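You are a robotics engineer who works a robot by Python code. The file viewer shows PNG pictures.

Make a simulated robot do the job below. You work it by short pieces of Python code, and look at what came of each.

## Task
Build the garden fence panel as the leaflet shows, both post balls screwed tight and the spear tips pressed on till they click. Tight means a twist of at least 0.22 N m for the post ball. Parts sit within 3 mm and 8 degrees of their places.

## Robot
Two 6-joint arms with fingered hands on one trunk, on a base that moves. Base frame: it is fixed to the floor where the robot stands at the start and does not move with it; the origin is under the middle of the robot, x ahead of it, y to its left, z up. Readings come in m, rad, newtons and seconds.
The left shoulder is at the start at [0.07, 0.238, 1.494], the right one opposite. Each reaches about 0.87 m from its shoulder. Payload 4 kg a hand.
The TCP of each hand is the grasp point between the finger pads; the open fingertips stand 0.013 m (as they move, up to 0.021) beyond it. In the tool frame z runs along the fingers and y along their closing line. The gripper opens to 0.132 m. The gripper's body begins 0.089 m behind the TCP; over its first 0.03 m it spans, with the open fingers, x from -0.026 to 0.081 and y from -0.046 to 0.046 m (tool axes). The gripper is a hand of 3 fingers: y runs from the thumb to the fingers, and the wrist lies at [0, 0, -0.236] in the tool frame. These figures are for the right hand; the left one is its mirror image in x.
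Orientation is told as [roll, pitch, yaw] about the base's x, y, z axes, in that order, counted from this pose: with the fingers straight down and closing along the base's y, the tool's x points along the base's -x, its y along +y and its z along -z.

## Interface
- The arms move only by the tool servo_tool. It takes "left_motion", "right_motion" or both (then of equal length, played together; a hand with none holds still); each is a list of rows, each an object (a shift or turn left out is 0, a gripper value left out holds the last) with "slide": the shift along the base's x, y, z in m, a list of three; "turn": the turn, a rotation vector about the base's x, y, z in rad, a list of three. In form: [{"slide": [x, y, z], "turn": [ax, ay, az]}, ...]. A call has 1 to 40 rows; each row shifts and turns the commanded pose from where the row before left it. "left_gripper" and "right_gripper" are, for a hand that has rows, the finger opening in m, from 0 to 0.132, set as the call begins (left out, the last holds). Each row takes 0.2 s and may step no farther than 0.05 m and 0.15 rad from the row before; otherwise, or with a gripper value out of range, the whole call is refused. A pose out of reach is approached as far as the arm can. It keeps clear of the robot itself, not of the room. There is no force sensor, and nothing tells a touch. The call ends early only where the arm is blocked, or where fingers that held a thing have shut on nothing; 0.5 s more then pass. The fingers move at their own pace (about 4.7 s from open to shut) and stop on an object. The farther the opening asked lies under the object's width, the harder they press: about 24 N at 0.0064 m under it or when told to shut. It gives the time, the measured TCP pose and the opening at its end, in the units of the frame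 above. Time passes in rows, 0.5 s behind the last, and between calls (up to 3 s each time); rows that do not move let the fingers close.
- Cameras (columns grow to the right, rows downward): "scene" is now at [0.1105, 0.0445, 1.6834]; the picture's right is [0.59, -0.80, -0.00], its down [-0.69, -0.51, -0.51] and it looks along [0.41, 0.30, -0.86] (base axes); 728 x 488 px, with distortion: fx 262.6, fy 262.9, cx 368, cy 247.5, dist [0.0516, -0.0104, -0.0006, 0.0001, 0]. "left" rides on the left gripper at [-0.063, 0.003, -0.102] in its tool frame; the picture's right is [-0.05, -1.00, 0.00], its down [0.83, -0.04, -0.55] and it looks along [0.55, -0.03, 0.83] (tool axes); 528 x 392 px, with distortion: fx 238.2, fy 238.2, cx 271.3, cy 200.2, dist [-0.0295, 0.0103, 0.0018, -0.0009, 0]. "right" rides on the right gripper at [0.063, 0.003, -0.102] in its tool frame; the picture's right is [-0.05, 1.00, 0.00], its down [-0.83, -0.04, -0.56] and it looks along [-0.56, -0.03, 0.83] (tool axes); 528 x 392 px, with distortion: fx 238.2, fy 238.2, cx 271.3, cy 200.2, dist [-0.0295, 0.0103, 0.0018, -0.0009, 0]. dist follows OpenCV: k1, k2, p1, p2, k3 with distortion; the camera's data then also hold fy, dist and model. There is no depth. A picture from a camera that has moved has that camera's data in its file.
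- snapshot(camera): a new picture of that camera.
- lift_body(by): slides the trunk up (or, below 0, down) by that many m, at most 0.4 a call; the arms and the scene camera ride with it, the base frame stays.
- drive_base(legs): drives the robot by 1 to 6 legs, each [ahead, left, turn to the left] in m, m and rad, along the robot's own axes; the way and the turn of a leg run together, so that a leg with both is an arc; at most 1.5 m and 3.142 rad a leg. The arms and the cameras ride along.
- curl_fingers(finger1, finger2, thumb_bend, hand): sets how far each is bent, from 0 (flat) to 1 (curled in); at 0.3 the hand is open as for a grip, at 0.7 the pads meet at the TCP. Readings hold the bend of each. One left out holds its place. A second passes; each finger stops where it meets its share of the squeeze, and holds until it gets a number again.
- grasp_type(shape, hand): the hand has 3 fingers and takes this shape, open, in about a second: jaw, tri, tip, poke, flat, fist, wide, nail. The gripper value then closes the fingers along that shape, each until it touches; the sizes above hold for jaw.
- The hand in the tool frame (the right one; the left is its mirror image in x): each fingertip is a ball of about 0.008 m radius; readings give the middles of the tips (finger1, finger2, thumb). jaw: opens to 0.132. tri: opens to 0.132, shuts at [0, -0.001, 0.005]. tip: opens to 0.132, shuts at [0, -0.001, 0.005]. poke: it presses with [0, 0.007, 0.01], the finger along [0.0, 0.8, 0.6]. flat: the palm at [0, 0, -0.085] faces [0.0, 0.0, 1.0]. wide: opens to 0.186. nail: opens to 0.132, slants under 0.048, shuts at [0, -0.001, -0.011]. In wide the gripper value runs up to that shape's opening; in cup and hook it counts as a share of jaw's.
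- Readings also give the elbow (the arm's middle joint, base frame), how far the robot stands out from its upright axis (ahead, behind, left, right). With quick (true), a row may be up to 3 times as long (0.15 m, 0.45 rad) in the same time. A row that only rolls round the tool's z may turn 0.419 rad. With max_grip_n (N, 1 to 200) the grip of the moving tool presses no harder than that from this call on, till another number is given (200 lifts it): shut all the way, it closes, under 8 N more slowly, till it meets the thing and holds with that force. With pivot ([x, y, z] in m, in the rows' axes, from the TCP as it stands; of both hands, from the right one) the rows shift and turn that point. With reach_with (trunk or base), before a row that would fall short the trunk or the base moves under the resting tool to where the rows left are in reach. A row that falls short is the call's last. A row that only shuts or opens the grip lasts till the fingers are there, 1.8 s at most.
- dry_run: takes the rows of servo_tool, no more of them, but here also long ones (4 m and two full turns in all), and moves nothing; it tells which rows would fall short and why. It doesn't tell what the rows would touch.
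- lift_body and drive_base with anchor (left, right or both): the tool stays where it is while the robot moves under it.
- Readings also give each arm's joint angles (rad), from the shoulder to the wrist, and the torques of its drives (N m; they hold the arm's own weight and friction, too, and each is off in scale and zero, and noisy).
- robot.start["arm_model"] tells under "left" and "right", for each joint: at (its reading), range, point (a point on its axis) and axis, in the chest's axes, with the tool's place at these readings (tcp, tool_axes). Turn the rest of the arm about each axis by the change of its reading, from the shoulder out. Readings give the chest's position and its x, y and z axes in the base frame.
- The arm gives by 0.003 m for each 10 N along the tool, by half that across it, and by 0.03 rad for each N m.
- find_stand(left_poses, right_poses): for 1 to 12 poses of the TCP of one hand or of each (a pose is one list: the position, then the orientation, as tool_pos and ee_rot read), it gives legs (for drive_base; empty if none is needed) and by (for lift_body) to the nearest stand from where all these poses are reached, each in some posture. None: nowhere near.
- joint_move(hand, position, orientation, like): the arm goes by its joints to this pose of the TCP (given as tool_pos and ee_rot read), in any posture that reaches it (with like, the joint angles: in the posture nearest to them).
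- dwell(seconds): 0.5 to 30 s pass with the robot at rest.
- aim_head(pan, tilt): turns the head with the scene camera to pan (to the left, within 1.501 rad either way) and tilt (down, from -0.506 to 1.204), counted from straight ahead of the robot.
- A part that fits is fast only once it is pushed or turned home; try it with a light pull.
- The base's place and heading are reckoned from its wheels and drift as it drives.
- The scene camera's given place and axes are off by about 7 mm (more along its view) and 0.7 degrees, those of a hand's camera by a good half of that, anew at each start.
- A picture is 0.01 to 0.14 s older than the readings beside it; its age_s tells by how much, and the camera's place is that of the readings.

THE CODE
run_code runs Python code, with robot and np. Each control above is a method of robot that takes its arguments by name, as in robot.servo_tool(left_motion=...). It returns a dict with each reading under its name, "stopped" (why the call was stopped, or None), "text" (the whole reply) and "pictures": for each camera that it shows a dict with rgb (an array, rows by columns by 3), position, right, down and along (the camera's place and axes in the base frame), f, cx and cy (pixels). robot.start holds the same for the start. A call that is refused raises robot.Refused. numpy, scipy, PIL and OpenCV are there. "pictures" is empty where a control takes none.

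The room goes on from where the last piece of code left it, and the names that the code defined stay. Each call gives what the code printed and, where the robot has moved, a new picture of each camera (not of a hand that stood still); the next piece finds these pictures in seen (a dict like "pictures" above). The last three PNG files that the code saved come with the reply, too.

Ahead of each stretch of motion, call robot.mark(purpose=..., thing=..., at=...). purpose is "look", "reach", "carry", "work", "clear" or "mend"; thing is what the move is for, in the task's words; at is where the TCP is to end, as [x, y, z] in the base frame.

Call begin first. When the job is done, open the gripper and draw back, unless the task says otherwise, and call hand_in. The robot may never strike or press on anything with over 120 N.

Request:
begin()

```text
The code runs in /workdir/runs/start0.
t: 0.0
left_tool_pos: [0.3594, 0.5058, 1.0668]
left_ee_rot: [-0.002, 0.001, 0.0]
left_width: 0.1319
left_shape: jaw
left_bend: [0.3, 0.3, 0.3]
left_fingertips: [[-0.012, 0.0738, 0.0052], [0.0119, 0.0739, 0.005], [-0.0004, -0.0754, 0.0045]]
left_joint angles: [-0.456, 1.412, 0.0, 1.824, -1.843, 1.169, -1.299]
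left_joint torques: [5.47, 13.47, 0.14, 1.28, 0.05, -0.06, 0.09]
left_elbow: [0.0735, 0.551, 1.4388]
right_tool_pos: [0.4329, -0.2358, 1.0312]
right_ee_rot: [-0.002, 0.002, 0.0]
right_width: 0.1319
right_shape: jaw
right_bend: [0.3, 0.3, 0.3]
right_fingertips: [[0.0124, 0.0733, 0.0046], [-0.0126, 0.0742, 0.0046], [-0.0002, -0.0757, 0.0048]]
right_joint angles: [0.086, 0.0, 0.0, 1.871, 0.002, -1.955, -1.571]
right_joint torques: [8.18, 0.46, -0.35, 5.3, 0.07, -0.06, 0.01]
right_elbow: [0.1287, -0.2354, 1.1783]
trunk travel left (down, up): [-0.94, 0.0]
robot x, y, heading: [0.0025, 0.0014, 0.003]
stands out: [0.47, 0.235, 0.621, 0.322]
chest position: [0.0027, 0.0014, 1.4952]
chest axes: [[1.0, 0.0, -0.0017], [0.0, 1.0, -0.0012], [0.0017, 0.0012, 1.0]]
head pan, tilt: [0.635, 1.035]
at 0 s; pictures: scene, right, left
```

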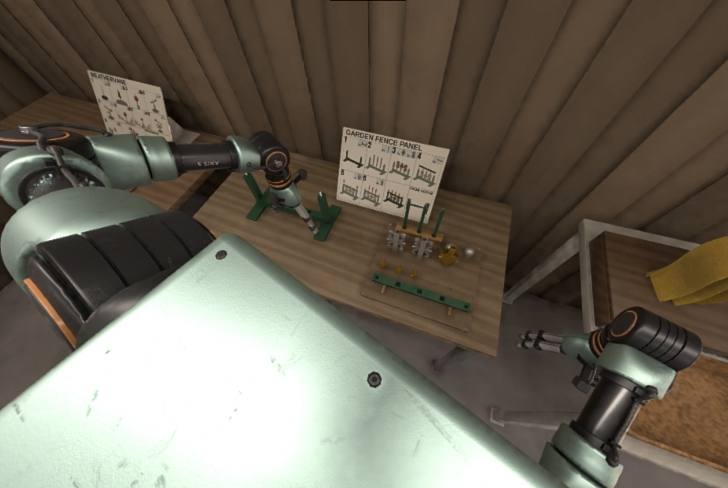

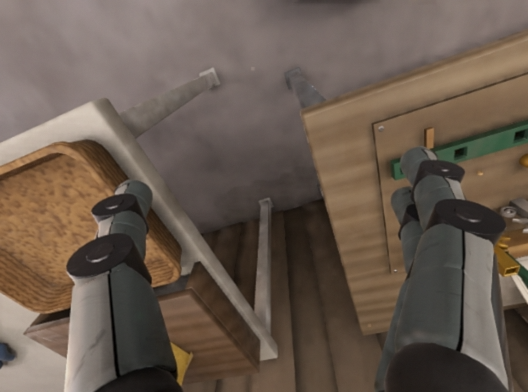

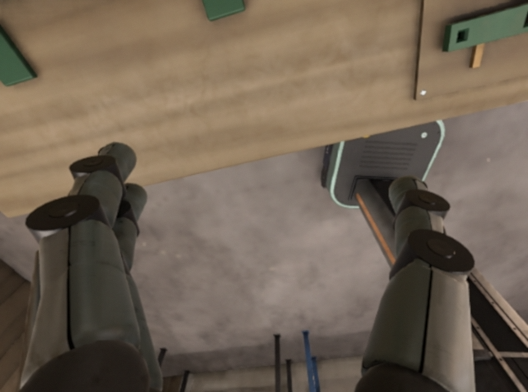

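```python
import cv2, json
from PIL import Image
print(robot.start.keys())
for k,v in robot.start.items():
    if k not in('pictures','text'): print(k,v)
P=robot.start['pictures']
for k in P: print(k,{a:b for a,b in P[k].items() if a!='rgb'})
def crop(img,box,s,name):
    x0,y0,x1,y1=box
    Image.fromarray(img[y0:y1,x0:x1]).resize((int((x1-x0)*s),int((y1-y0)*s)),Image.LANCZOS).save(name)
crop(P['scene']['rgb'],(325,115,465,230),8,'a.png')
crop(P['scene']['rgb'],(350,190,500,340),7,'b.png')
crop(P['scene']['rgb'],(220,140,360,260),7,'c.png')
```

```text
dict_keys(['stopped', 'text', 't', 'left_tool_pos', 'left_ee_rot', 'left_width', 'left_shape', 'left_bend', 'left_fingertips', 'left_joint angles', 'left_joint torques', 'left_elbow', 'right_tool_pos', 'right_ee_rot', 'right_width', 'right_shape', 'right_bend', 'right_fingertips', 'right_joint angles', 'right_joint torques', 'right_elbow', 'trunk travel left (down, up)', 'robot x, y, heading', 'stands out', 'chest position', 'chest axes', 'head pan, tilt', 'pictures', 'arm_model'])
stopped None
t 0.0
left_tool_pos [0.3594, 0.5058, 1.0668]
left_ee_rot [-0.002, 0.001, 0.0]
left_width 0.1319
left_shape jaw
left_bend [0.3, 0.3, 0.3]
left_fingertips [[-0.012, 0.0738, 0.0052], [0.0119, 0.0739, 0.005], [-0.0004, -0.0754, 0.0045]]
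left_joint angles [-0.456, 1.412, 0.0, 1.824, -1.843, 1.169, -1.299]
left_joint torques [5.47, 13.47, 0.14, 1.28, 0.05, -0.06, 0.09]
left_elbow [0.0735, 0.551, 1.4388]
right_tool_pos [0.4329, -0.2358, 1.0312]
right_ee_rot [-0.002, 0.002, 0.0]
right_width 0.1319
right_shape jaw
right_bend [0.3, 0.3, 0.3]
right_fingertips [[0.0124, 0.0733, 0.0046], [-0.0126, 0.0742, 0.0046], [-0.0002, -0.0757, 0.0048]]
right_joint angles [0.086, 0.0, 0.0, 1.871, 0.002, -1.955, -1.571]
right_joint torques [8.18, 0.46, -0.35, 5.3, 0.07, -0.06, 0.01]
right_elbow [0.1287, -0.2354, 1.1783]
trunk travel left (down, up) [-0.94, 0.0]
robot x, y, heading [0.0025, 0.0014, 0.003]
stands out [0.47, 0.235, 0.621, 0.322]
chest position [0.0027, 0.0014, 1.4952]
chest axes [[1.0, 0.0, -0.0017], [0.0, 1.0, -0.0012], [0.0017, 0.0012, 1.0]]
head pan, tilt [0.635, 1.035]
arm_model {'left': {'at': [-0.45571, 1.41197, 0.0, 1.82352, -1.84342, 1.1692, -1.29905], 'range': [[-1.15192, 2.96706], [-0.40143, 2.56563], [0.0, 0.0], [0.03491, 2.51327], [-2.86234, 2.86234], [-2.00713, 2.00713], [-3.00197, 3.00197]], 'point': [[0.0675, 0.1661, 0.0007], [0.0675, 0.2359, 0.0008], [0.0608, 0.3309, -0.0127], [0.0722, 0.5525, -0.0575], [0.1665, 0.5562, -0.1041], [0.3568, 0.5034, -0.1877], [0.3569, 0.5034, -0.2427]], 'axis': [[0.0, -1.0, -0.0012], [0.8987, 0.0005, -0.4386], [0.0, 0.0, 0.0], [-0.4331, -0.1571, -0.8876], [-0.8875, 0.2465, 0.3894], [0.2684, 0.9633, 0.002], [-0.0022, -0.0014, 1.0]], 'slides': [False, False, False, False, False, False, False], 'tcp': [0.3573, 0.5037, -0.424], 'tool_axes': [[-1.0, 0.0001, -0.0022], [0.0001, 1.0, 0.0014], [0.0022, 0.0014, -1.0]]}, 'right': {'at': [0.08552, 0.00087, 0.0, 1.87047, 0.00087, -1.95529, -1.57045], 'range': [[-1.15192, 2.96706], [-0.40143, 2.56563], [0.0, 0.0], [0.03491, 2.51327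], [-2.86234, 2.86234], [-2.00713, 2.00713], [-3.00197, 3.00197]], 'point': [[0.0675, -0.1696, 0.0004], [0.0675, -0.2394, 0.0003], [0.0759, -0.2394, -0.0955], [0.1252, -0.2393, -0.3164], [0.23, -0.2393, -0.3061], [0.4287, -0.2394, -0.2251], [0.4288, -0.2393, -0.2801]], 'axis': [[0.0, -1.0, -0.0012], [-0.9962, 0.0001, -0.0871], [0.0, 0.0, 0.0], [-0.0001, -1.0, -0.0004], [0.9261, -0.0002, 0.3772], [0.0003, -1.0, -0.0012], [0.0024, 0.0012, -1.0]], 'slides': [False, False, False, False, False, False, False], 'tcp': [0.4292, -0.2391, -0.4615], 'tool_axes': [[-1.0, 0.0001, -0.0024], [0.0001, 1.0, 0.0012], [0.0024, 0.0012, -1.0]]}}
scene {'position': array([0.1105, 0.0445, 1.6834]), 'right': array([ 5.934e-01, -8.049e-01, -1.000e-04]), 'down': array([-0.6931, -0.511 , -0.5084]), 'along': array([ 0.4092,  0.3017, -0.8611]), 'f': 262.6, 'cx': 368.0, 'cy': 247.5, 'fy': 262.9, 'dist': array([ 0.0516, -0.0104, -0.0006,  0.0001,  0.    ]), 'model': 'radial', 'age_s': 0.045}
right {'position': array([ 0.369 , -0.2317,  1.1319]), 'right': array([ 5.060e-02,  9.987e-01, -3.000e-04]), 'down': array([ 0.8314, -0.042 ,  0.5542]), 'along': array([ 0.5535, -0.0282, -0.8324]), 'f': 238.2, 'cx': 271.3, 'cy': 200.2, 'fy': 238.2, 'dist': array([-0.0295,  0.0103,  0.0018, -0.0009,  0.    ]), 'model': 'radial', 'age_s': 0.021}
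left {'position': array([0.4218, 0.509 , 1.1693]), 'right': array([ 5.210e-02, -9.987e-01,  6.000e-04]), 'down': array([-0.8314, -0.043 ,  0.5539]), 'along': array([-0.5531, -0.0294, -0.8326]), 'f': 238.2, 'cx': 271.3, 'cy': 200.2, 'fy': 238.2, 'dist': array([-0.0295,  0.0103,  0.0018, -0.0009,  0.    ]), 'model': 'radial', 'age_s': 0.026}
at 0 s; pictures: a.png, b.png, c.png
```

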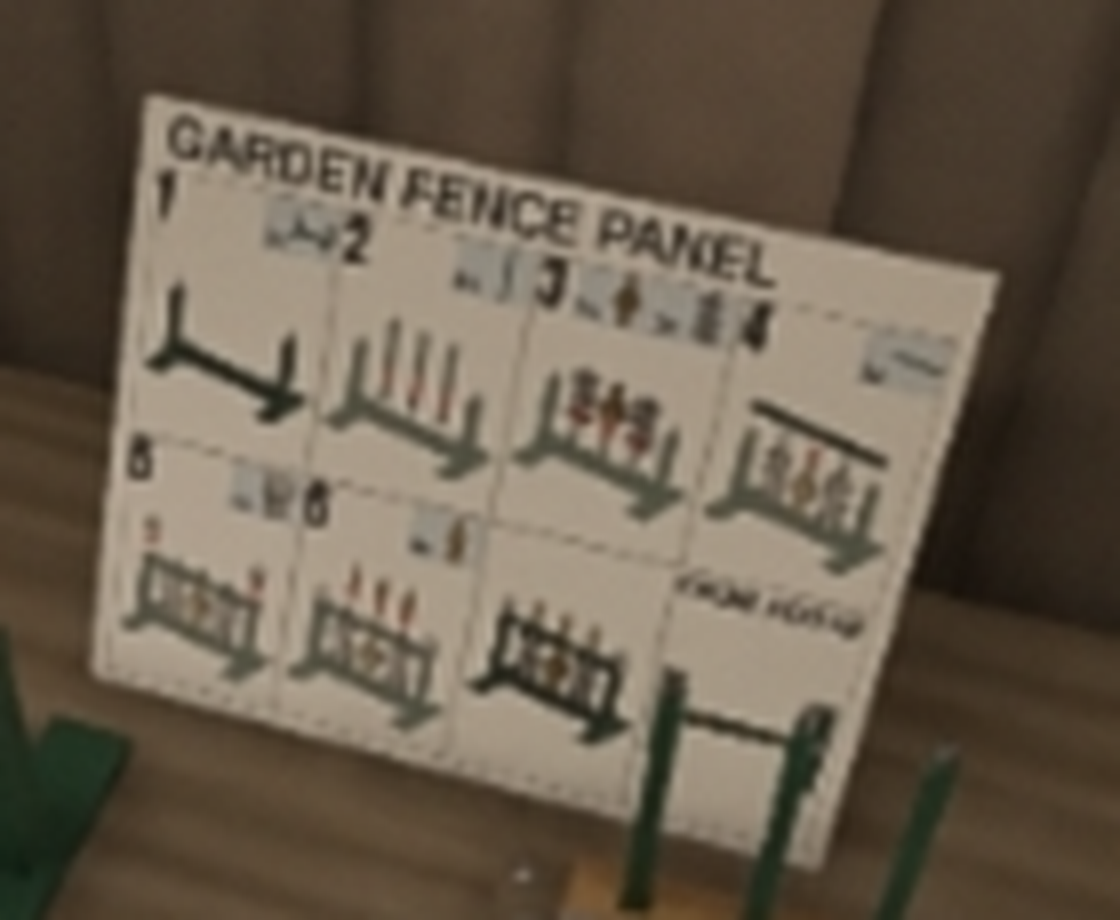

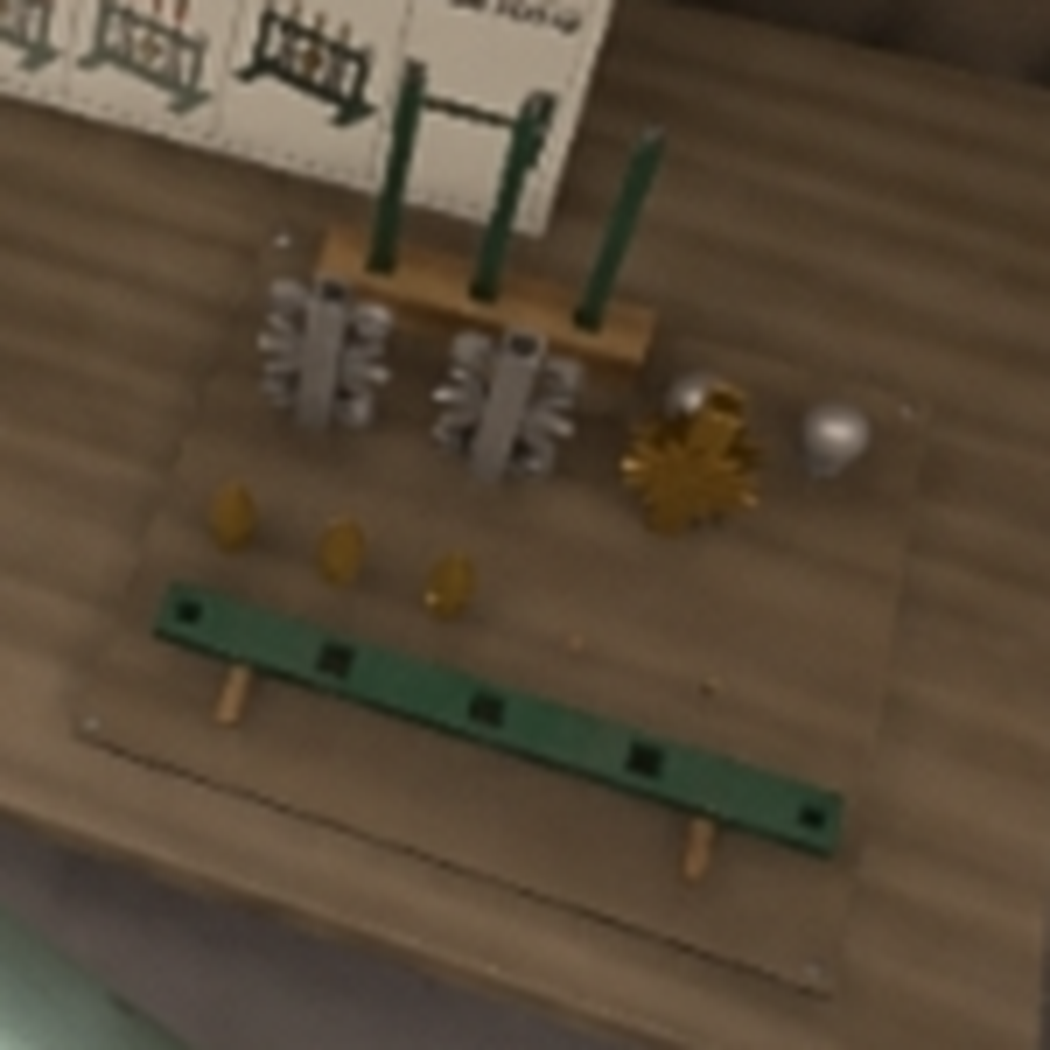

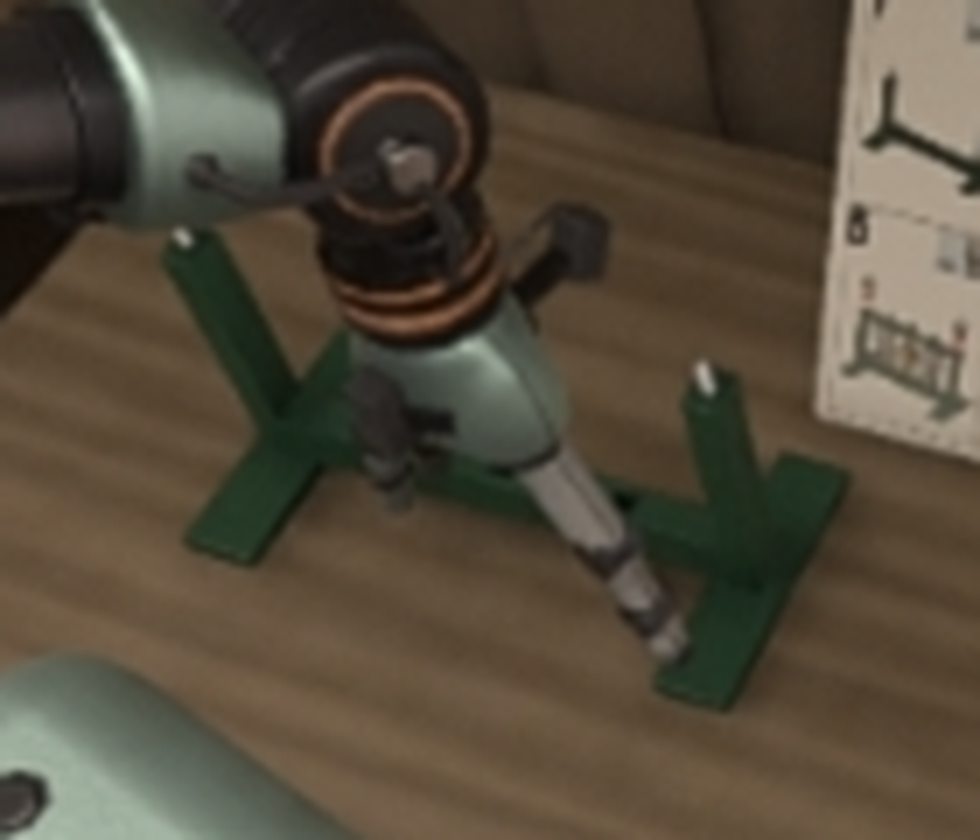

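```python
from scipy.spatial.transform import Rotation as Rot
np.set_printoptions(precision=4,suppress=True,linewidth=160)
def K(c): return np.array([[c['f'],0,c['cx']],[0,c.get('fy',c['f']),c['cy']],[0,0,1.]])
def Rc(c): return np.array([c['right'],c['down'],c['along']]).T
def ray(c,uv):
    p=cv2.undistortPointsIter(np.array([[uv]],float),K(c),np.array(c['dist'],float),None,None,(3,50,1e-9))[0,0]
    d=Rc(c)@np.array([p[0],p[1],1]); return np.array(c['position']),d/np.linalg.norm(d)
def onz(c,uv,z):
    o,d=ray(c,uv); return o+d*(z-o[2])/d[2]
def proj(c,X):
    X=np.atleast_2d(np.array(X,float)); Y=(X-c['position'])@Rc(c)
    return cv2.projectPoints(Y,np.zeros(3),np.zeros(3),K(c),np.array(c['dist'],float))[0][:,0]
def tri(obs):
    A=np.zeros((3,3));b=np.zeros(3);rs=[ray(c,uv) for c,uv in obs]
    for o,d in rs:
        M=np.eye(3)-np.outer(d,d);A+=M;b+=M@o
    X=np.linalg.solve(A,b)
    return X,[round(float(np.linalg.norm(np.cross(X-o,d))),4) for o,d in rs]
S0,L0,R0=P['scene'],P['left'],P['right']
print(tri([(S0,(362.4,292.6)),(L0,(423,92))]))
print(tri([(S0,(465.5,328.4)),(R0,(381,127))]))
print(tri([(S0,(479,248.2)),(R0,(394.5,269.5))]))
crop(L0['rgb'],(350,0,528,130),6,'a.png')
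crop(R0['rgb'],(350,80,528,320),5,'b.png')
```

```text
(array([0.3751, 0.2678, 0.772 ]), [0.0026, 0.0026])
(array([ 0.472 , -0.0849,  0.8033]), [0.0011, 0.0011])
(array([0.7812, 0.0075, 0.7986]), [0.0019, 0.0019])
at 0 s; pictures: a.png, b.png
```

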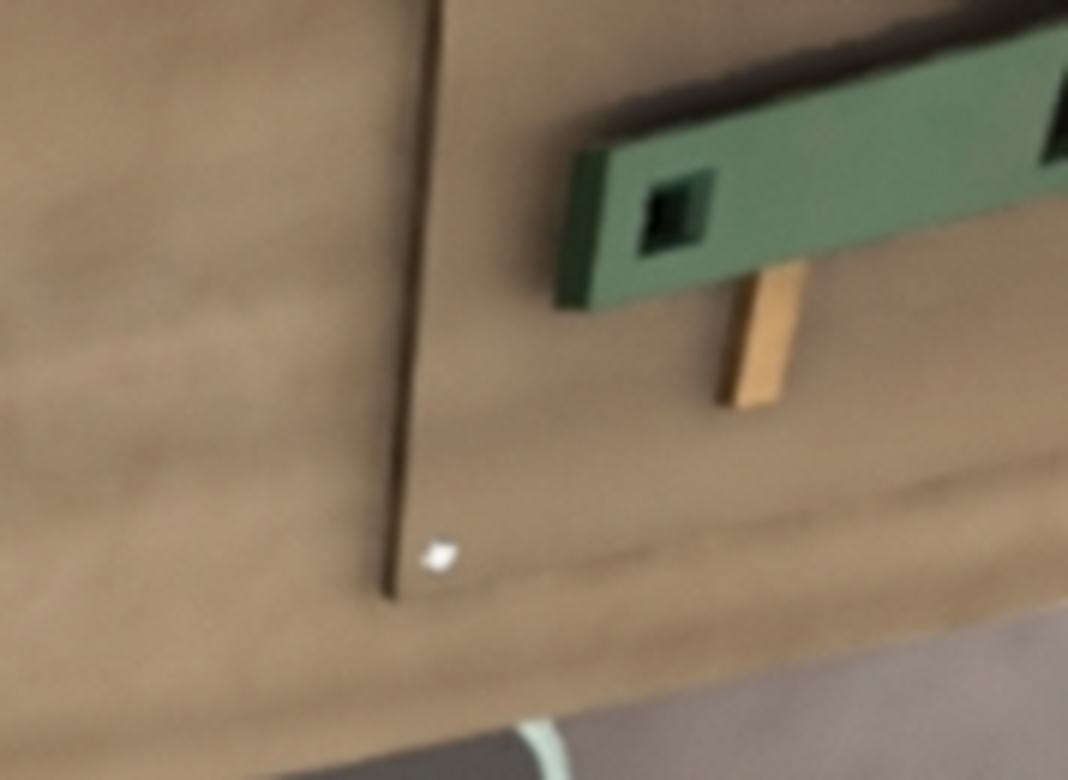

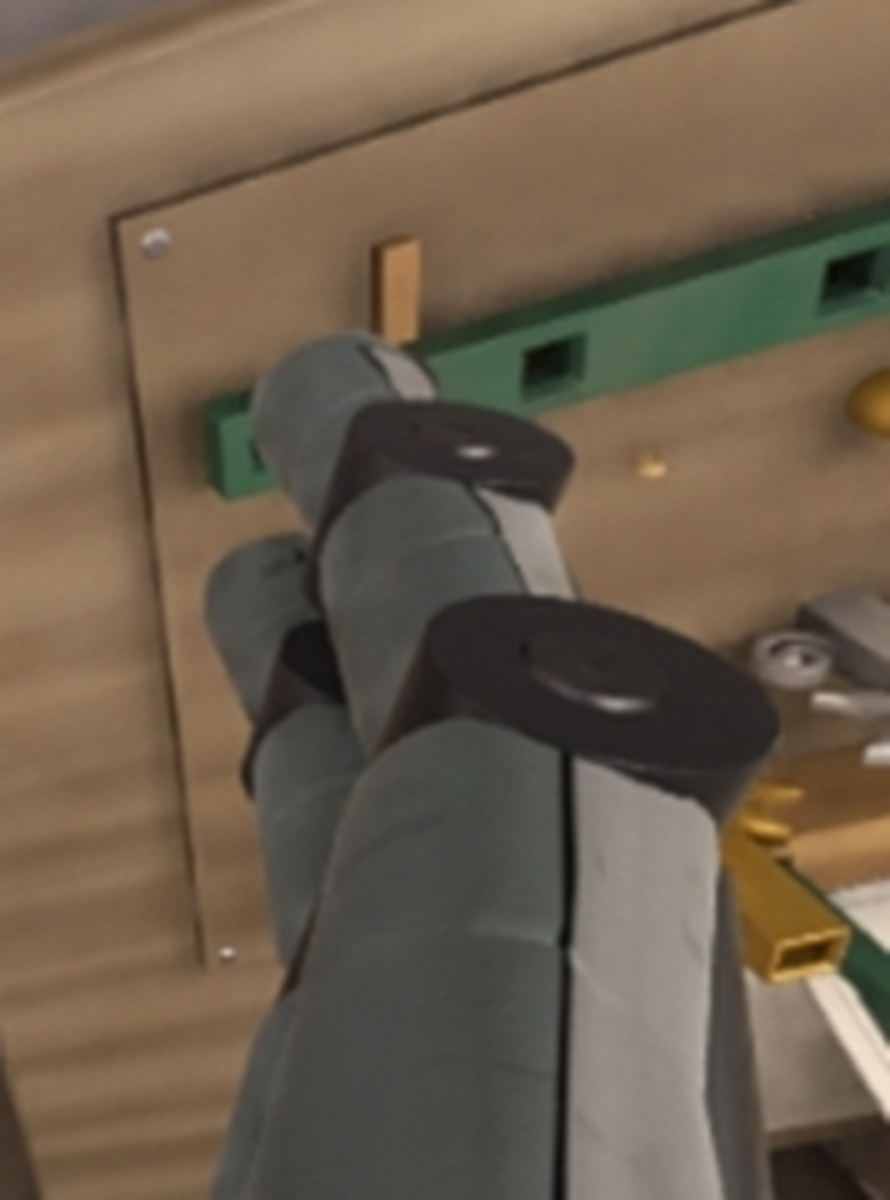

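```python
def avg(cam,n=8):
    ps=[robot.snapshot(camera=cam)['pictures'][cam] for _ in range(n)]
    c=dict(ps[-1]); c['rgb']=np.clip(np.mean([p['rgb'].astype(float) for p in ps],0)+.5,0,255).astype(np.uint8); return c
r=robot.snapshot(camera='scene'); print(r['text'])
z=0.79
for n,uv in dict(tFR=(497,355),tBR=(512,205),tFL=(194,215),edge=(330,298),foot1a=(247,217.5),foot1b=(256,220.5),foot2a=(313.7,238),foot2b=(323.7,241.3),foot2c=(341,207.5),leafL=(336.5,199),leafR=(428,224),
  spear1=(383,267),spear2=(398.5,272),spear3=(414,277),sc1=(395,250),sc2=(419.5,257.5),sun=(445,265),ball2=(468,257)).items():
    print(n,onz(S0,uv,z))
for uv in [(377,277.3),(398,284),(419.5,291.3),(442,298.6),(466,306.6)]: print(onz(S0,uv,0.81))
def ortho(c,z,x0,x1,y0,y1,res=0.001):
    xs=np.arange(x1,x0,-res);ys=np.arange(y1,y0,-res)
    X,Y=np.meshgrid(xs,ys,indexing='ij')
    uv=proj(c,np.c_[X.ravel(),Y.ravel(),np.full(X.size,z)]).reshape(X.shape+(2,)).astype(np.float32)
    return cv2.remap(c['rgb'],uv[...,0],uv[...,1],cv2.INTER_CUBIC)
Image.fromarray(ortho(S0,0.79,0.1,1.1,-0.5,1.1,0.0015)).save('a.png')
```

```text
taken
tFR [ 0.4601 -0.2002  0.79  ]
tBR [ 1.072  -0.0146  0.79  ]
tFL [0.2308 1.0346 0.79  ]
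edge [0.2883 0.3427 0.79  ]
foot1a [0.3516 0.8517 0.79  ]
foot1b [0.3632 0.8102 0.79  ]
foot2a [0.441  0.5599 0.79  ]
foot2b [0.453  0.5172 0.79  ]
foot2c [0.6274 0.5709 0.79  ]
leafL [0.6526 0.6172 0.79  ]
leafR [0.7742 0.224  0.79  ]
spear1 [0.4998 0.261  0.79  ]
spear2 [0.5172 0.2026 0.79  ]
spear3 [0.5341 0.1455 0.79  ]
sc1 [0.5888 0.2654 0.79  ]
sc2 [0.6169 0.1711 0.79  ]
sun [0.6461 0.0773 0.79  ]
ball2 [0.7288 0.0232 0.79  ]
[0.4442 0.2501 0.81  ]
[0.4675 0.1749 0.81  ]
[0.4893 0.0994 0.81  ]
[0.5124 0.0239 0.81  ]
[ 0.5355 -0.054   0.81  ]
at 0 s; pictures: a.png
```

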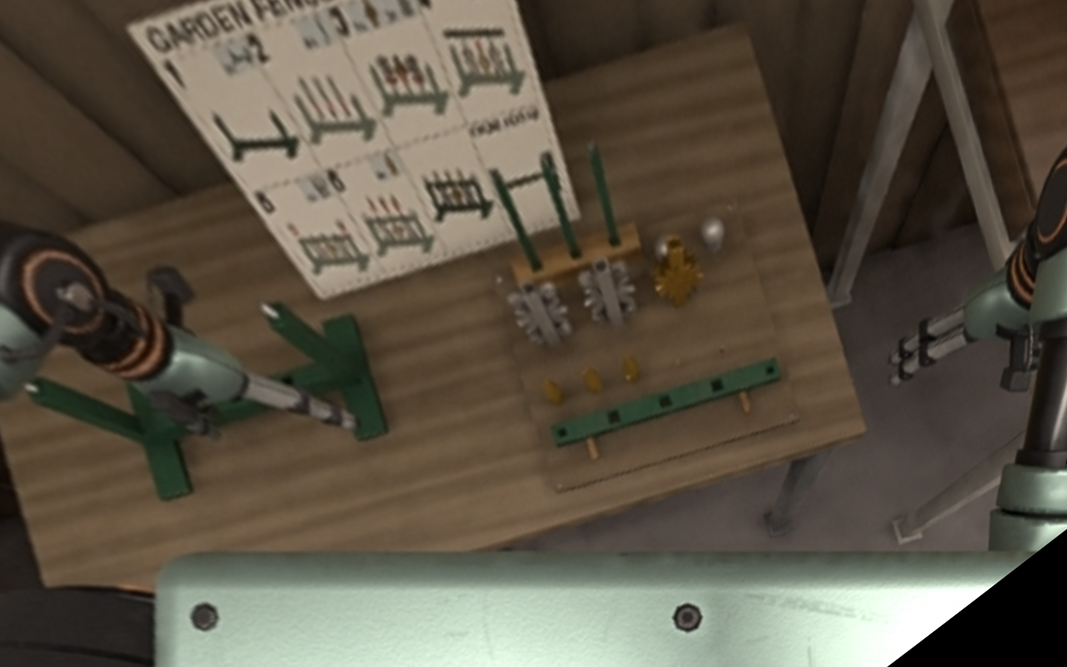

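```python
crop(L0['rgb'],(280,90,528,392),3.5,'a.png')
crop(R0['rgb'],(0,0,528,392),2,'b.png')
for z in (0.0,0.1,0.2,0.3):
    print(z,[onz(L0,uv,z)[:2] for uv in [(333,145),(333,200),(443,122),(430,165),(360,180),(395,180)]])
print('right cam: table leg',onz(R0,(293,75),0),onz(R0,(265,203),0),onz(R0,(210,77),0),'base',onz(R0,(320,3),0.1))
print('scene leg',onz(S0,(440,364),0))
AM=robot.start['arm_model']
def fk(side,q,full=False):
    m=AM[side];T=np.eye(4);pts=[];axs=[]
    for i in range(7):
        a=np.array(m['axis'][i]);p=np.array(m['point'][i])
        pts.append(T[:3,:3]@p+T[:3,3]);axs.append(T[:3,:3]@a)
        if i==2: continue
        R=Rot.from_rotvec(a/np.linalg.norm(a)*(q[i]-m['at'][i])).as_matrix()
        M=np.eye(4);M[:3,:3]=R;M[:3,3]=p-R@p;T=T@M
    p=T[:3,:3]@np.array(m['tcp'])+T[:3,3];R=T[:3,:3]@np.array(m['tool_axes']).T
    return (p,R,np.array(pts),np.array(axs)) if full else (p,R)
def ik(side,p,R,q0,it=60):
    q=np.array(q0,float);rg=np.array(AM[side]['range'])
    for _ in range(it):
        pp,RR,pts,axs=fk(side,q,True)
        e=np.r_[p-pp,0.3*Rot.from_matrix(R@RR.T).as_rotvec()]
        if np.linalg.norm(e)<1e-5:break
        J=np.vstack([np.cross(axs,pp-pts).T,0.3*axs.T])
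        dq=J.T@np.linalg.solve(J@J.T+1e-4*np.eye(6),e)
        dq*=min(1,0.4/max(1e-9,np.abs(dq).max()))
        q=np.clip(q+dq,rg[:,0],rg[:,1])
    return q,np.linalg.norm(e)
RD=np.diag([-1.,1,-1])
def rpy2R(e): return Rot.from_euler('xyz',e).as_matrix()@RD
def R2rpy(R): return Rot.from_matrix(R@RD.T).as_euler('xyz')
for s in('left','right'): print(fk(s,robot.start[s+'_joint angles']))
```

```text
0.0 [array([0.0013, 0.1692]), array([-0.3345,  0.1037]), array([ 0.1506, -0.3505]), array([-0.0796, -0.3822]), array([-0.1929, -0.0222]), array([-0.1818, -0.2207])]
0.1 [array([0.0373, 0.1983]), array([-0.2698,  0.1383]), array([ 0.1738, -0.277 ]), array([-0.0367, -0.306 ]), array([-0.1404,  0.0232]), array([-0.1302, -0.1583])]
0.2 [array([0.0732, 0.2273]), array([-0.2051,  0.173 ]), array([ 0.197 , -0.2035]), array([ 0.0062, -0.2298]), array([-0.0878,  0.0687]), array([-0.0786, -0.0959])]
0.3 [array([0.1092, 0.2564]), array([-0.1405,  0.2077]), array([ 0.2202, -0.13  ]), array([ 0.0491, -0.1535]), array([-0.0352,  0.1141]), array([-0.0269, -0.0335])]
right cam: table leg [ 0.4859 -0.1451  0.    ] [ 1.1392 -0.3072  0.    ] [ 0.4753 -0.4996  0.    ] base [ 0.2585 -0.0601  0.1   ]
scene leg [ 0.5243 -0.1729  0.    ]
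(array([ 0.3572,  0.5034, -0.424 ]), array([[-1.    ,  0.0003,  0.0021],
       [ 0.0003,  1.    ,  0.0008],
       [-0.0021,  0.0008, -1.    ]]))
(array([ 0.4296, -0.2384, -0.4612]), array([[-1.    , -0.001 ,  0.0037],
       [-0.0009,  1.    ,  0.0031],
       [-0.0037,  0.0031, -1.    ]]))
at 0 s; pictures: a.png, b.png
```

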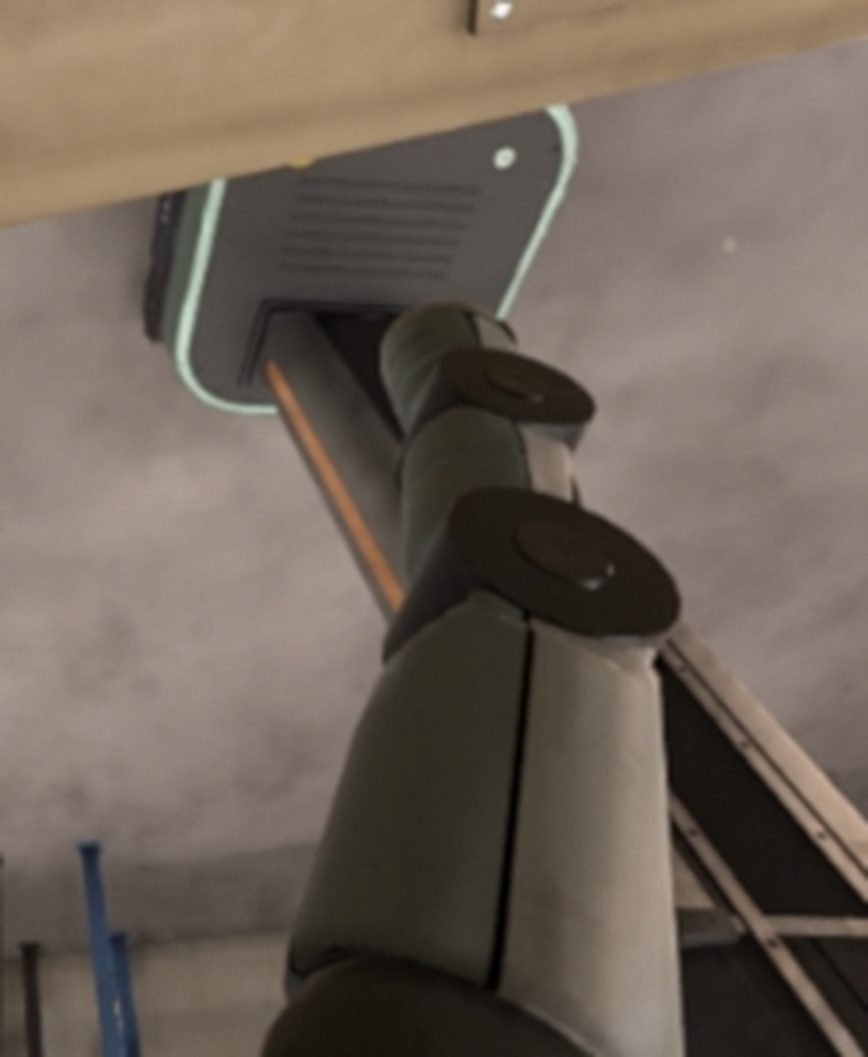

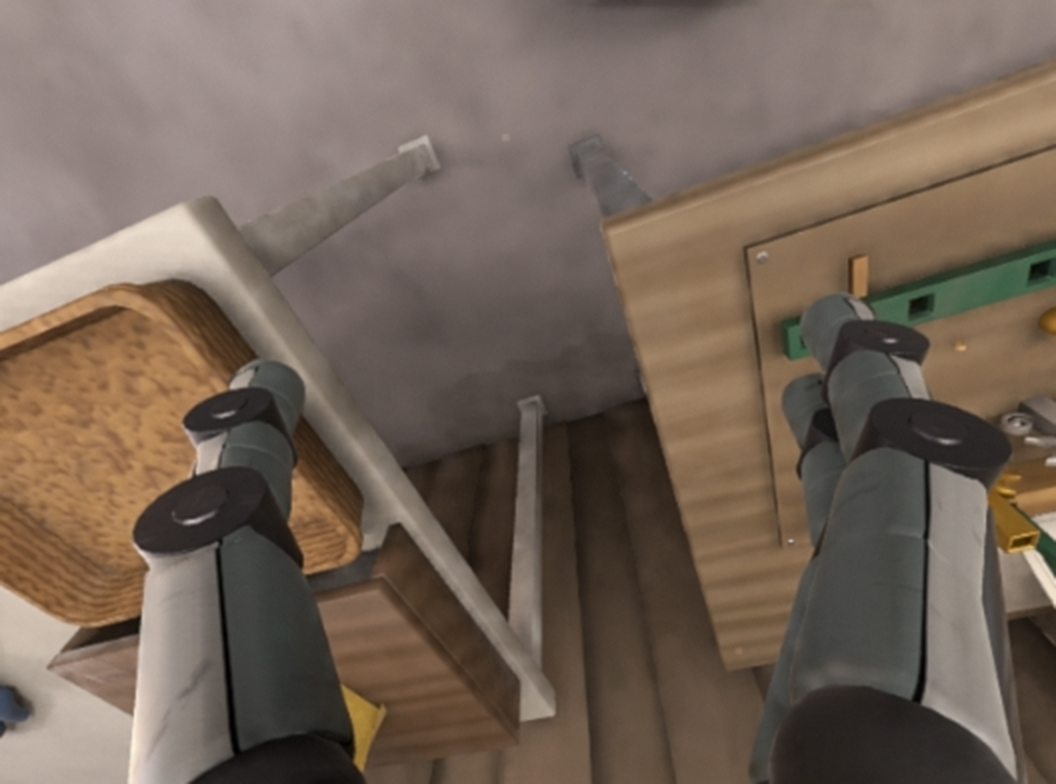

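```python
TH=np.radians(16.8)
def Rz(a): return Rot.from_rotvec([0,0,a]).as_matrix()
def Ry(a): return Rot.from_rotvec([0,a,0]).as_matrix()
def Rx(a): return Rot.from_rotvec([a,0,0]).as_matrix()
RT=Rz(TH)
def T(p): return np.array(p,float)@RT      # base -> table axes (u,v,z)
def B(p): return np.array(p,float)@RT.T
def height(c,base,uv):
    o,d=ray(c,uv); s=np.dot(base[:2]-o[:2],d[:2])/np.dot(d[:2],d[:2]); return (o+s*d)
for n,b,z,t in [('p1',(404,227.5),.815,(408.5,200)),('p2',(418.7,231.5),.815,(425.5,204.5)),('p3',(433.5,235.5),.815,(443,209)),
  ('o1',(394.5,249),.797,(397.2,231)),('o2',(419.5,256.5),.797,(424,238.8)),('sun',(445,263.5),.797,(453.3,247)),
  ('b2',(467.5,255),.797,(469,251)),('s1',(382.5,266.5),.797,(383,258.5)),('s3',(413,276.5),.797,(415,268)),
  ('postR',(326.5,219),.805,(321,196.5)),('postL',(260.5,199),.805,(246.5,175))]:
    X=onz(S0,b,z);print(n,T(X),T(height(S0,X,t)))
for n,uv in dict(tFR=(497,355),tBR=(512,205),tL=(194,215),edge=(330,298),leafL=(336.5,199),leafR=(428,224),t2=(227,139),t2b=(170,203)).items(): print(n,T(onz(S0,uv,.79)))
print(T(robot.start['left_tool_pos']),T(robot.start['right_tool_pos']))
crop(S0['rgb'],(0,40,364,284),3,'a.png')
```

```text
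p1 [0.7378 0.0777 0.815 ] [0.7374 0.0818 0.9796]
p2 [0.7387 0.0176 0.815 ] [0.7386 0.0217 0.9782]
p3 [ 0.7396 -0.0417  0.815 ] [ 0.7398 -0.0387  0.9772]
o1 [0.6399 0.0865 0.797 ] [0.6397 0.0879 0.9214]
o2 [ 0.6401 -0.0133  0.797 ] [ 0.6403 -0.0077  0.92  ]
sun [ 0.643  -0.1105  0.797 ] [ 0.6435 -0.1082  0.9165]
b2 [ 0.7079 -0.1838  0.797 ] [ 0.709  -0.1804  0.824 ]
s1 [0.5519 0.1071 0.797 ] [0.5516 0.1083 0.8603]
s3 [ 0.5507 -0.0109  0.797 ] [ 0.5508 -0.0077  0.8652]
postR [0.6785 0.3925 0.805 ] [0.6778 0.3936 0.9427]
postL [0.6801 0.7026 0.805 ] [0.6773 0.7049 0.9443]
tFR [ 0.3826 -0.3247  0.79  ]
tBR [ 1.022  -0.3238  0.79  ]
tL [0.52   0.9237 0.79  ]
edge [0.375  0.2448 0.79  ]
leafL [0.8031 0.4022 0.79  ]
leafR [ 0.8059 -0.0093  0.79  ]
t2 [0.9773 1.0771 0.79  ]
t2b [0.5393 1.0571 0.79  ]
[0.4903 0.3803 1.0668] [ 0.3463 -0.3509  1.0312]
at 0 s; pictures: a.png
```

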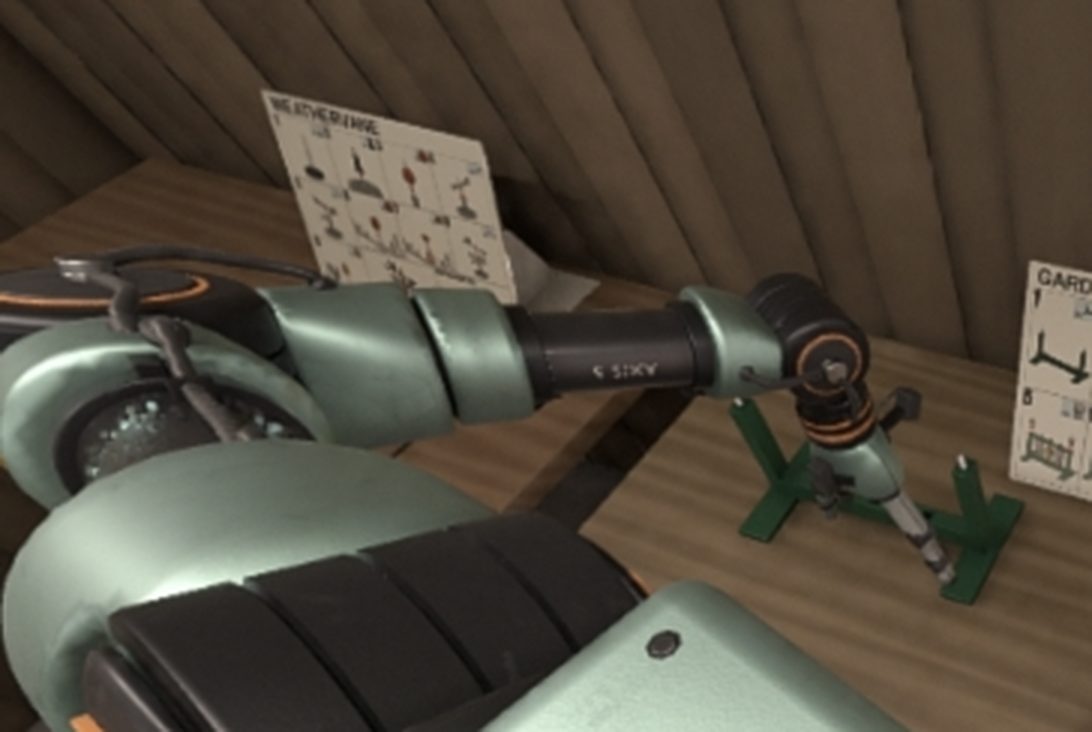

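```python
import itertools
def Rtop(yaw): return Rz(np.radians(yaw))@RD
def Rtilt(az,phi,side='right'):
    # approach azimuth az (0=+u), tilt phi from vertical, camera on the upper side
    return Rz(np.radians(az))@Ry(-np.radians(phi))@(Rtop(180) if side=='right' else Rtop(0))
def solve(side,st,p,R,q0=None,free7=False):
    u0,v0,psi,zc=st;Q=Rz(-np.radians(psi))
    pl=Q@(np.array(p)-[u0,v0,zc]);Rl=Q@R
    best=None
    for s in ([q0] if q0 is not None else [[0.4,0.3,0,1.2,0,-1.5,0],[0.4,0.3,0,1.2,0,-1.0,1.57],[0.4,0.3,0,1.2,0,-1.5,-1.57]]):
        q,e=ik(side,pl,Rl,s,40)
        if best is None or e<best[1]:best=(q,e)
        if e<1e-4:break
    return best
def margin(side,q):
    rg=np.array(AM[side]['range']);m=np.minimum(q-rg[:,0],rg[:,1]-q);m[2]=9;m[3]=min(m[3],q[3]-0.45);return m.min(),int(m.argmin())
poses={'pk1':((.738,.08,.94),Rtilt(0,60)),'pk3':((.738,-.04,.94),Rtilt(0,60)),'pkmid':((.70,.28,1.1),Rtilt(0,60)),
'pl1':((.679,.625,.94),Rtilt(0,60)),'pl1u':((.679,.625,1.0),Rtilt(0,60)),'pl3u':((.679,.47,1.1),Rtilt(0,60)),'pl1v':((.679,.625,.94),Rtilt(90,60)),'pl3v':((.679,.47,.94),Rtilt(90,60)),
'o1':((.64,.087,.9),Rtop(-90)),'o3':((.64,-.11,.9),Rtop(-90)),'omid':((.66,.28,1.11),Rtop(-90)),'op1':((.679,.625,1.11),Rtop(-90)),'op3':((.679,.47,1.11),Rtop(-90)),'op1d':((.679,.625,.93),Rtop(-90)),
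'rail':((.497,-.047,.81),Rtop(-90)),'ball':((.708,-.184,.82),Rtop(-90)),'bl':((.679,.703,.97),Rtop(-90)),'sp':((.551,.107,.82),Rtop(-90))}
for st in [(.25,.4,30,1.40),(.28,.36,25,1.42),(.25,.38,40,1.42),(.30,.36,35,1.45)]:
    print(st)
    for n,(p,R) in poses.items():
        q,e=solve('right',st,p,R);print('  ',n,np.round(q,2),round(e,3),np.round(margin('right',q),2))
```

```text
(0.25, 0.4, 30, 1.4)
   pk1 [-1.15  1.05  0.    2.03 -1.01 -0.92 -2.41] 0.038 [0. 0.]
   pk3 [-1.15  1.38  0.    2.01 -0.84 -1.29  3.  ] 0.326 [0. 0.]
   pkmid [-0.94 -0.32  0.    2.51 -0.49 -0.73  1.92] 0.117 [0. 3.]
   pl1 [-0.39 -0.4   0.    1.61 -2.12 -0.41 -3.  ] 0.209 [0. 1.]
   pl1u [-0.5  -0.4   0.    1.78 -2.47 -0.28  2.92] 0.343 [0. 1.]
   pl3u [-1.15 -0.4   0.    2.51 -2.51  0.84 -3.  ] 0.393 [0. 0.]
   pl1v [-0.1  -0.14  0.    1.69  0.84 -1.15  0.29] 0.0 [0.27 1.  ]
   pl3v [-0.35  0.37  0.    1.87  1.33 -0.99  0.28] 0.0 [0.64 3.  ]
   o1 [-0.96  1.36  0.    2.14  1.17 -0.79  0.91] 0.156 [0.19 0.  ]
   o3 [-1.1   1.58  0.    1.51  2.01 -0.24  0.06] 0.257 [0.05 0.  ]
   omid [-0.1   1.15  0.    2.51  1.24 -1.85  1.43] 0.013 [0. 3.]
   op1 [ 0.49 -0.4   0.    1.77 -0.94 -2.01  0.3 ] 0.259 [0. 1.]
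   op3 [ 0.34 -0.4   0.    2.19 -0.89 -2.01 -0.01] 0.202 [0. 1.]
   op1d [ 0.27 -0.4   0.    1.43 -0.57 -1.73  0.6 ] 0.122 [0. 1.]
   rail [-1.15  1.71  0.    2.42 -1.39 -0.93  2.9 ] 0.699 [0. 0.]
   ball [-0.69  1.12  0.    0.85  1.81 -0.79 -0.46] 0.0 [0.4 3. ]
   bl [ 0.47 -0.4   0.    1.22 -0.59 -1.76  0.74] 0.183 [0. 1.]
   sp [-1.08  0.94  0.    2.04  0.53 -0.85  1.03] 0.0 [0.07 0.  ]
(0.28, 0.36, 25, 1.42)
   pk1 [-0.98  0.64  0.    2.04 -1.03 -0.65 -2.87] 0.0 [0.13 6.  ]
   pk3 [-1.15  1.12  0.    1.87 -1.21 -0.85 -2.15] 0.074 [0. 0.]
   pkmid [-1.09 -0.4   0.    2.51  0.48 -0.47  0.46] 0.211 [0. 1.]
   pl1 [-0.38 -0.4   0.    1.42 -2.45 -0.51 -3.  ] 0.301 [0. 1.]
   pl1u [-0.56 -0.4   0.    1.67 -2.86 -0.28 -3.  ] 0.383 [0. 1.]
   pl3u [-1.15 -0.4   0.    2.51 -2.6   0.96 -3.  ] 0.419 [0. 0.]
   pl1v [-0.07 -0.35  0.    1.54  0.68 -1.13  0.14] 0.0 [0.05 1.  ]
   pl3v [-0.28  0.06  0.    1.8   1.07 -1.16  0.19] 0.0 [0.46 1.  ]
   o1 [-0.89  1.18  0.    2.15  0.75 -1.02  1.07] 0.0 [0.26 0.  ]
   o3 [-1.15  1.69  0.    1.88  1.47 -0.22  0.63] 0.224 [0. 0.]
   omid [ 0.13 -0.24  0.    2.51 -0.51 -2.01 -0.01] 0.232 [0. 3.]
   op1 [ 0.4  -0.4   0.    1.8  -1.62 -1.98  0.19] 0.527 [0. 1.]
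   op3 [-0.16 -0.4   0.    1.8  -2.86 -1.42  0.87] 0.803 [0. 1.]
   op1d [ 0.26 -0.4   0.    1.31 -0.74 -1.64  0.62] 0.251 [0. 1.]
   rail [-1.15  1.    0.    1.85  0.52 -0.49  0.95] 0.096 [0. 0.]
   ball [-0.67  1.09  0.    1.1   1.51 -0.77 -0.18] 0.0 [0.48 0.  ]
   bl [ 0.46 -0.4   0.    1.1  -0.73 -1.69  0.78] 0.309 [0. 1.]
   sp [-0.88  0.53  0.    2.03  0.37 -1.11  0.69] 0.0 [0.27 0.  ]
(0.25, 0.38, 40, 1.42)
   pk1 [-1.15  0.89  0.    1.98 -1.11 -0.98 -2.3 ] 0.083 [0. 0.]
   pk3 [-1.15  1.59  0.    2.07 -0.55 -1.67  3.  ] 0.433 [0. 0.]
   pkmid [-1.07 -0.1   0.    2.51 -0.81 -0.8   2.49] 0.093 [0. 3.]
   pl1 [-0.27 -0.4   0.    1.51 -1.96 -0.68 -3.  ] 0.169 [0. 1.]
   pl1u [-0.4  -0.4   0.    1.81 -1.81 -0.41 -3.  ] 0.192 [0. 1.]
   pl3u [-1.15 -0.4   0.    2.51 -2.34  0.72 -3.  ] 0.377 [0. 0.]
   pl1v [-0.18  0.02  0.    1.71  0.96 -0.96  0.36] 0.0 [0.42 1.  ]
   pl3v [-0.51  0.51  0.    1.87  1.5  -0.72  0.23] 0.0 [0.64 0.  ]
   o1 [-1.15  1.59  0.    2.1   0.88 -0.42  1.46] 0.128 [0. 0.]
   o3 [-1.15  1.51  0.    1.43  2.86 -0.12 -1.11] 0.31 [0. 0.]
   omid [-0.31  1.37  0.    2.51  1.25 -1.61  1.69] 0.045 [0. 3.]
   op1 [ 0.46 -0.4   0.    1.78 -0.64 -2.01  0.54] 0.126 [0. 1.]
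   op3 [ 0.28 -0.28  0.    2.3  -0.49 -2.01  0.36] 0.202 [0. 5.]
   op1d [ 0.25 -0.4   0.    1.47 -0.4  -1.73  0.74] 0.003 [0. 1.]
   rail [-1.15  1.53  0.    2.51 -1.83 -1.96  2.66] 0.959 [0. 0.]
   ball [-0.87  1.02  0.    0.76  2.09 -0.7  -0.62] 0.0 [0.29 0.  ]
   bl [ 0.48 -0.4   0.    1.22 -0.43 -1.74  0.86] 0.055 [0. 1.]
   sp [-1.15  0.83  0.    1.98  0.43 -0.73  1.15] 0.019 [0. 0.]
(0.3, 0.36, 35, 1.45)
   pk1 [-1.12  0.55  0.    1.92 -1.31 -0.73 -2.51] 0.0 [0.03 0.  ]
   pk3 [-1.15  0.84  0.    1.73 -1.44 -0.86 -1.98] 0.1 [0. 0.]
   pkmid [-1.15 -0.4   0.    2.51  0.76 -0.21  0.39] 0.19 [0. 0.]
   pl1 [-0.28 -0.4   0.    1.31 -2.25 -0.74 -3.  ] 0.249 [0. 1.]
   pl1u [-0.45 -0.4   0.    1.6  -2.45 -0.49 -3.  ] 0.285 [0. 1.]
   pl3u [-1.15 -0.4   0.    2.48 -2.36  0.83 -3.  ] 0.377 [0. 0.]
   pl1v [-0.19 -0.21  0.    1.6   0.83 -0.97  0.18] 0.0 [0.19 1.  ]
   pl3v [-0.46  0.21  0.    1.82  1.26 -0.89  0.14] 0.0 [0.61 1.  ]
   o1 [-1.15  1.53  0.    2.15  0.35 -0.63  1.85] 0.153 [0. 0.]
   o3 [-1.07  1.45  0.    1.54  0.8   0.04  1.25] 0.39 [0.09 0.  ]
   omid [-0.32  0.67  0.    2.51  0.75 -2.01  1.3 ] 0.05 [0. 3.]
   op1 [ 0.32 -0.4   0.    1.82 -1.09 -2.01  0.37] 0.316 [0. 1.]
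   op3 [ 0.11 -0.4   0.    2.25 -1.08 -2.01  0.01] 0.238 [0. 1.]
   op1d [ 0.2  -0.4   0.    1.36 -0.59 -1.59  0.73] 0.137 [0. 1.]
   rail [-1.15  0.72  0.    1.69  0.51 -0.35  0.84] 0.116 [0. 0.]
   ball [-0.87  0.99  0.    0.95  1.84 -0.6  -0.42] 0.0 [0.29 0.  ]
   bl [ 0.42 -0.4   0.    1.13 -0.6  -1.63  0.88] 0.19 [0. 1.]
   sp [-1.04  0.5   0.    1.94  0.32 -0.87  0.84] 0.0 [0.11 0.  ]
at 0 s; pictures: none, as the robot has not moved
```

```python
Z0={s:fk(s,np.zeros(7),True) for s in('left','right')}
for s in Z0: print(s,*Z0[s],sep='\n')
```

```text
left
[ 0.0692  0.2371 -0.8714]
[[ 0.0002  1.      0.0016]
 [ 1.     -0.0002  0.0013]
 [ 0.0013  0.0016 -1.    ]]
[[ 0.0675  0.1661  0.0007]
 [ 0.0675  0.2359  0.0008]
 [ 0.0676  0.2361 -0.0954]
 [ 0.098   0.2363 -0.3197]
 [ 0.0683  0.2365 -0.4207]
 [ 0.0688  0.2367 -0.6351]
 [ 0.0688  0.2369 -0.6901]]
[[ 0.     -1.     -0.0012]
 [ 1.     -0.      0.0017]
 [ 0.      0.      0.    ]
 [-0.     -1.     -0.0012]
 [-0.0017 -0.0012  1.    ]
 [-0.0001 -1.     -0.0012]
 [-0.0016 -0.0013  1.    ]]
right
[ 0.0689 -0.2383 -0.8721]
[[ 0.0001  1.      0.0017]
 [ 1.     -0.0001  0.0013]
 [ 0.0013  0.0017 -1.    ]]
[[ 0.0675 -0.1696  0.0004]
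 [ 0.0675 -0.2394  0.0003]
 [ 0.0677 -0.2393 -0.0959]
 [ 0.0979 -0.239  -0.3202]
 [ 0.0681 -0.2389 -0.4212]
 [ 0.0685 -0.2386 -0.6357]
 [ 0.0686 -0.2385 -0.6907]]
[[ 0.     -1.     -0.0012]
 [-1.     -0.     -0.0017]
 [ 0.      0.      0.    ]
 [-0.     -1.     -0.0013]
 [ 0.0016  0.0013 -1.    ]
 [-0.0001 -1.     -0.0013]
 [ 0.0017  0.0013 -1.    ]]
at 0 s; pictures: none, as the robot has not moved
```

```python
import math
RG=np.array(AM['right']['range']);RT0=np.array([[0,1,0],[1,0,0],[0,0,-1.]])
def rx(a):c,s=math.cos(a),math.sin(a);return np.array([[1,0,0],[0,c,-s],[0,s,c]])
def ry(a):c,s=math.cos(a),math.sin(a);return np.array([[c,0,s],[0,1,0],[-s,0,c]])
def rz(a):c,s=math.cos(a),math.sin(a);return np.array([[c,-s,0],[s,c,0],[0,0,1]])
La,Lb=math.hypot(.03,.3205),math.hypot(.03,.3155);off=math.atan2(.03,.3205)+math.atan2(.03,.3155)
def aik(side,p,R,flip=-1):
    sg=-1 if side=='right' else 1
    w=p-0.236*R[:,2]-np.array([.0675,sg*.238,0]);d=np.linalg.norm(w)
    c=(d*d-La*La-Lb*Lb)/(2*La*Lb)
    q4=math.acos(max(-1,min(1,c)))+off
    e=np.array([.03,0,-.3205])+ry(-q4)@np.array([-.03,0,-.3155])
    s2=sg*w[1]/(-e[2]);q2=math.asin(max(-1,min(1,s2)))
    f=rx(sg*q2)@e
    q1=math.atan2(w[0],-w[2])-math.atan2(f[0],-f[2])
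    M=(ry(-q1)@rx(sg*q2)@ry(-q4)).T@R@RT0.T   # = rz(sg q5) ry(-q6) rz(sg q7)
    b=math.acos(max(-1,min(1,M[2,2])))*(-flip);k=1 if b>0 else -1
    a=math.atan2(k*M[1,2],k*M[0,2]);g=math.atan2(k*M[2,1],-k*M[2,0])
    q=np.array([q1,q2,0,q4,sg*a,-b,sg*g])
    m=np.minimum(q-RG[:,0],RG[:,1]-q);m[2]=min((0.63-d)*8,(1-abs(s2))*2)
    return q,m
def sol(side,st,p,R,flip=-1):
    u0,v0,psi,zc=st;Q=rz(-math.radians(psi))
    return aik(side,Q@(np.array(p)-[u0,v0,zc]),Q@R,flip)
main={k:v for k,v in poses.items() if k[:2] not in('pk','pl')}
res=[]
for st in itertools.product(np.arange(.1,.37,.03),np.arange(.25,.6,.03),range(0,65,5),(1.495,1.45,1.4)):
    res.append((min(sol('right',st,p,R)[1][:6].min() for p,R in main.values()),st))
res.sort(key=lambda x:-x[0])
for r_ in res[:12]:print(np.round(r_[0],3),np.round(r_[1],3))
st=res[0][1]
for n,(p,R) in poses.items():
    q,m=sol('right',st,p,R);print(n,np.round(q,2),round(m.min(),2),m.argmin())
```

```text
-0.162 [ 0.22   0.34  40.     1.495]
-0.172 [ 0.19   0.31  45.     1.495]
-0.172 [ 0.22   0.34  35.     1.495]
-0.192 [ 0.25   0.37  35.     1.495]
-0.198 [ 0.25   0.34  35.     1.495]
-0.203 [ 0.25   0.37  40.     1.495]
-0.213 [ 0.22   0.31  40.     1.495]
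-0.214 [ 0.19  0.37 30.    1.45]
-0.229 [ 0.25   0.34  40.     1.495]
-0.231 [ 0.25   0.31  40.     1.495]
-0.235 [ 0.22   0.37  30.     1.495]
-0.242 [ 0.22  0.37 30.    1.45]
pk1 [-0.9   0.55  0.    1.69 -1.23 -0.67 -2.5 ] 0.25 0
pk3 [-1.04  0.73  0.    1.48 -1.47 -0.68 -1.95] 0.11 0
pkmid [-0.81 -0.13  0.    2.36 -0.88 -0.77  2.54] 0.15 3
pl1 [ 0.17 -0.54  0.    0.78 -1.87 -0.97 -2.87] -0.14 1
pl1u [ 0.02 -0.65  0.    1.13 -1.85 -0.9  -3.13] -0.25 1
pl3u [-0.57 -0.97  0.    2.02 -1.63 -0.38  2.52] -0.57 1
pl1v [ 0.04 -0.01  0.    1.25  1.11 -0.83  0.09] 0.39 1
pl3v [-0.26  0.31  0.    1.48  1.48 -0.83 -0.  ] 0.71 1
o1 [-0.93  1.01  0.    1.84  0.78 -0.81  1.01] 0.22 0
o3 [-1.31  1.24  0.    1.42  1.82 -0.26  0.1 ] -0.15 0
omid [-0.34  0.96  0.    2.39  0.9  -1.74  1.35] 0.12 3
op1 [ 0.5  -0.43  0.    1.45 -0.4  -1.96  0.75] -0.03 1
op3 [ 0.2  -0.19  0.    1.98 -0.23 -2.17  0.61] -0.16 5
op1d [ 0.47 -0.31  0.    0.94 -0.28 -1.44  0.88] 0.09 1
rail [-1.05  0.65  0.    1.44  0.82 -0.42  0.5 ] 0.1 0
ball [-0.21  0.85  0.    0.19  1.68 -0.83 -0.81] -0.15 2
bl [ 0.81 -0.37  0.    0.47 -0.26 -1.32  1.03] -0.02 2
sp [-0.82  0.51  0.    1.69  0.46 -0.85  0.78] 0.33 0
at 0 s; pictures: none, as the robot has not moved
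```

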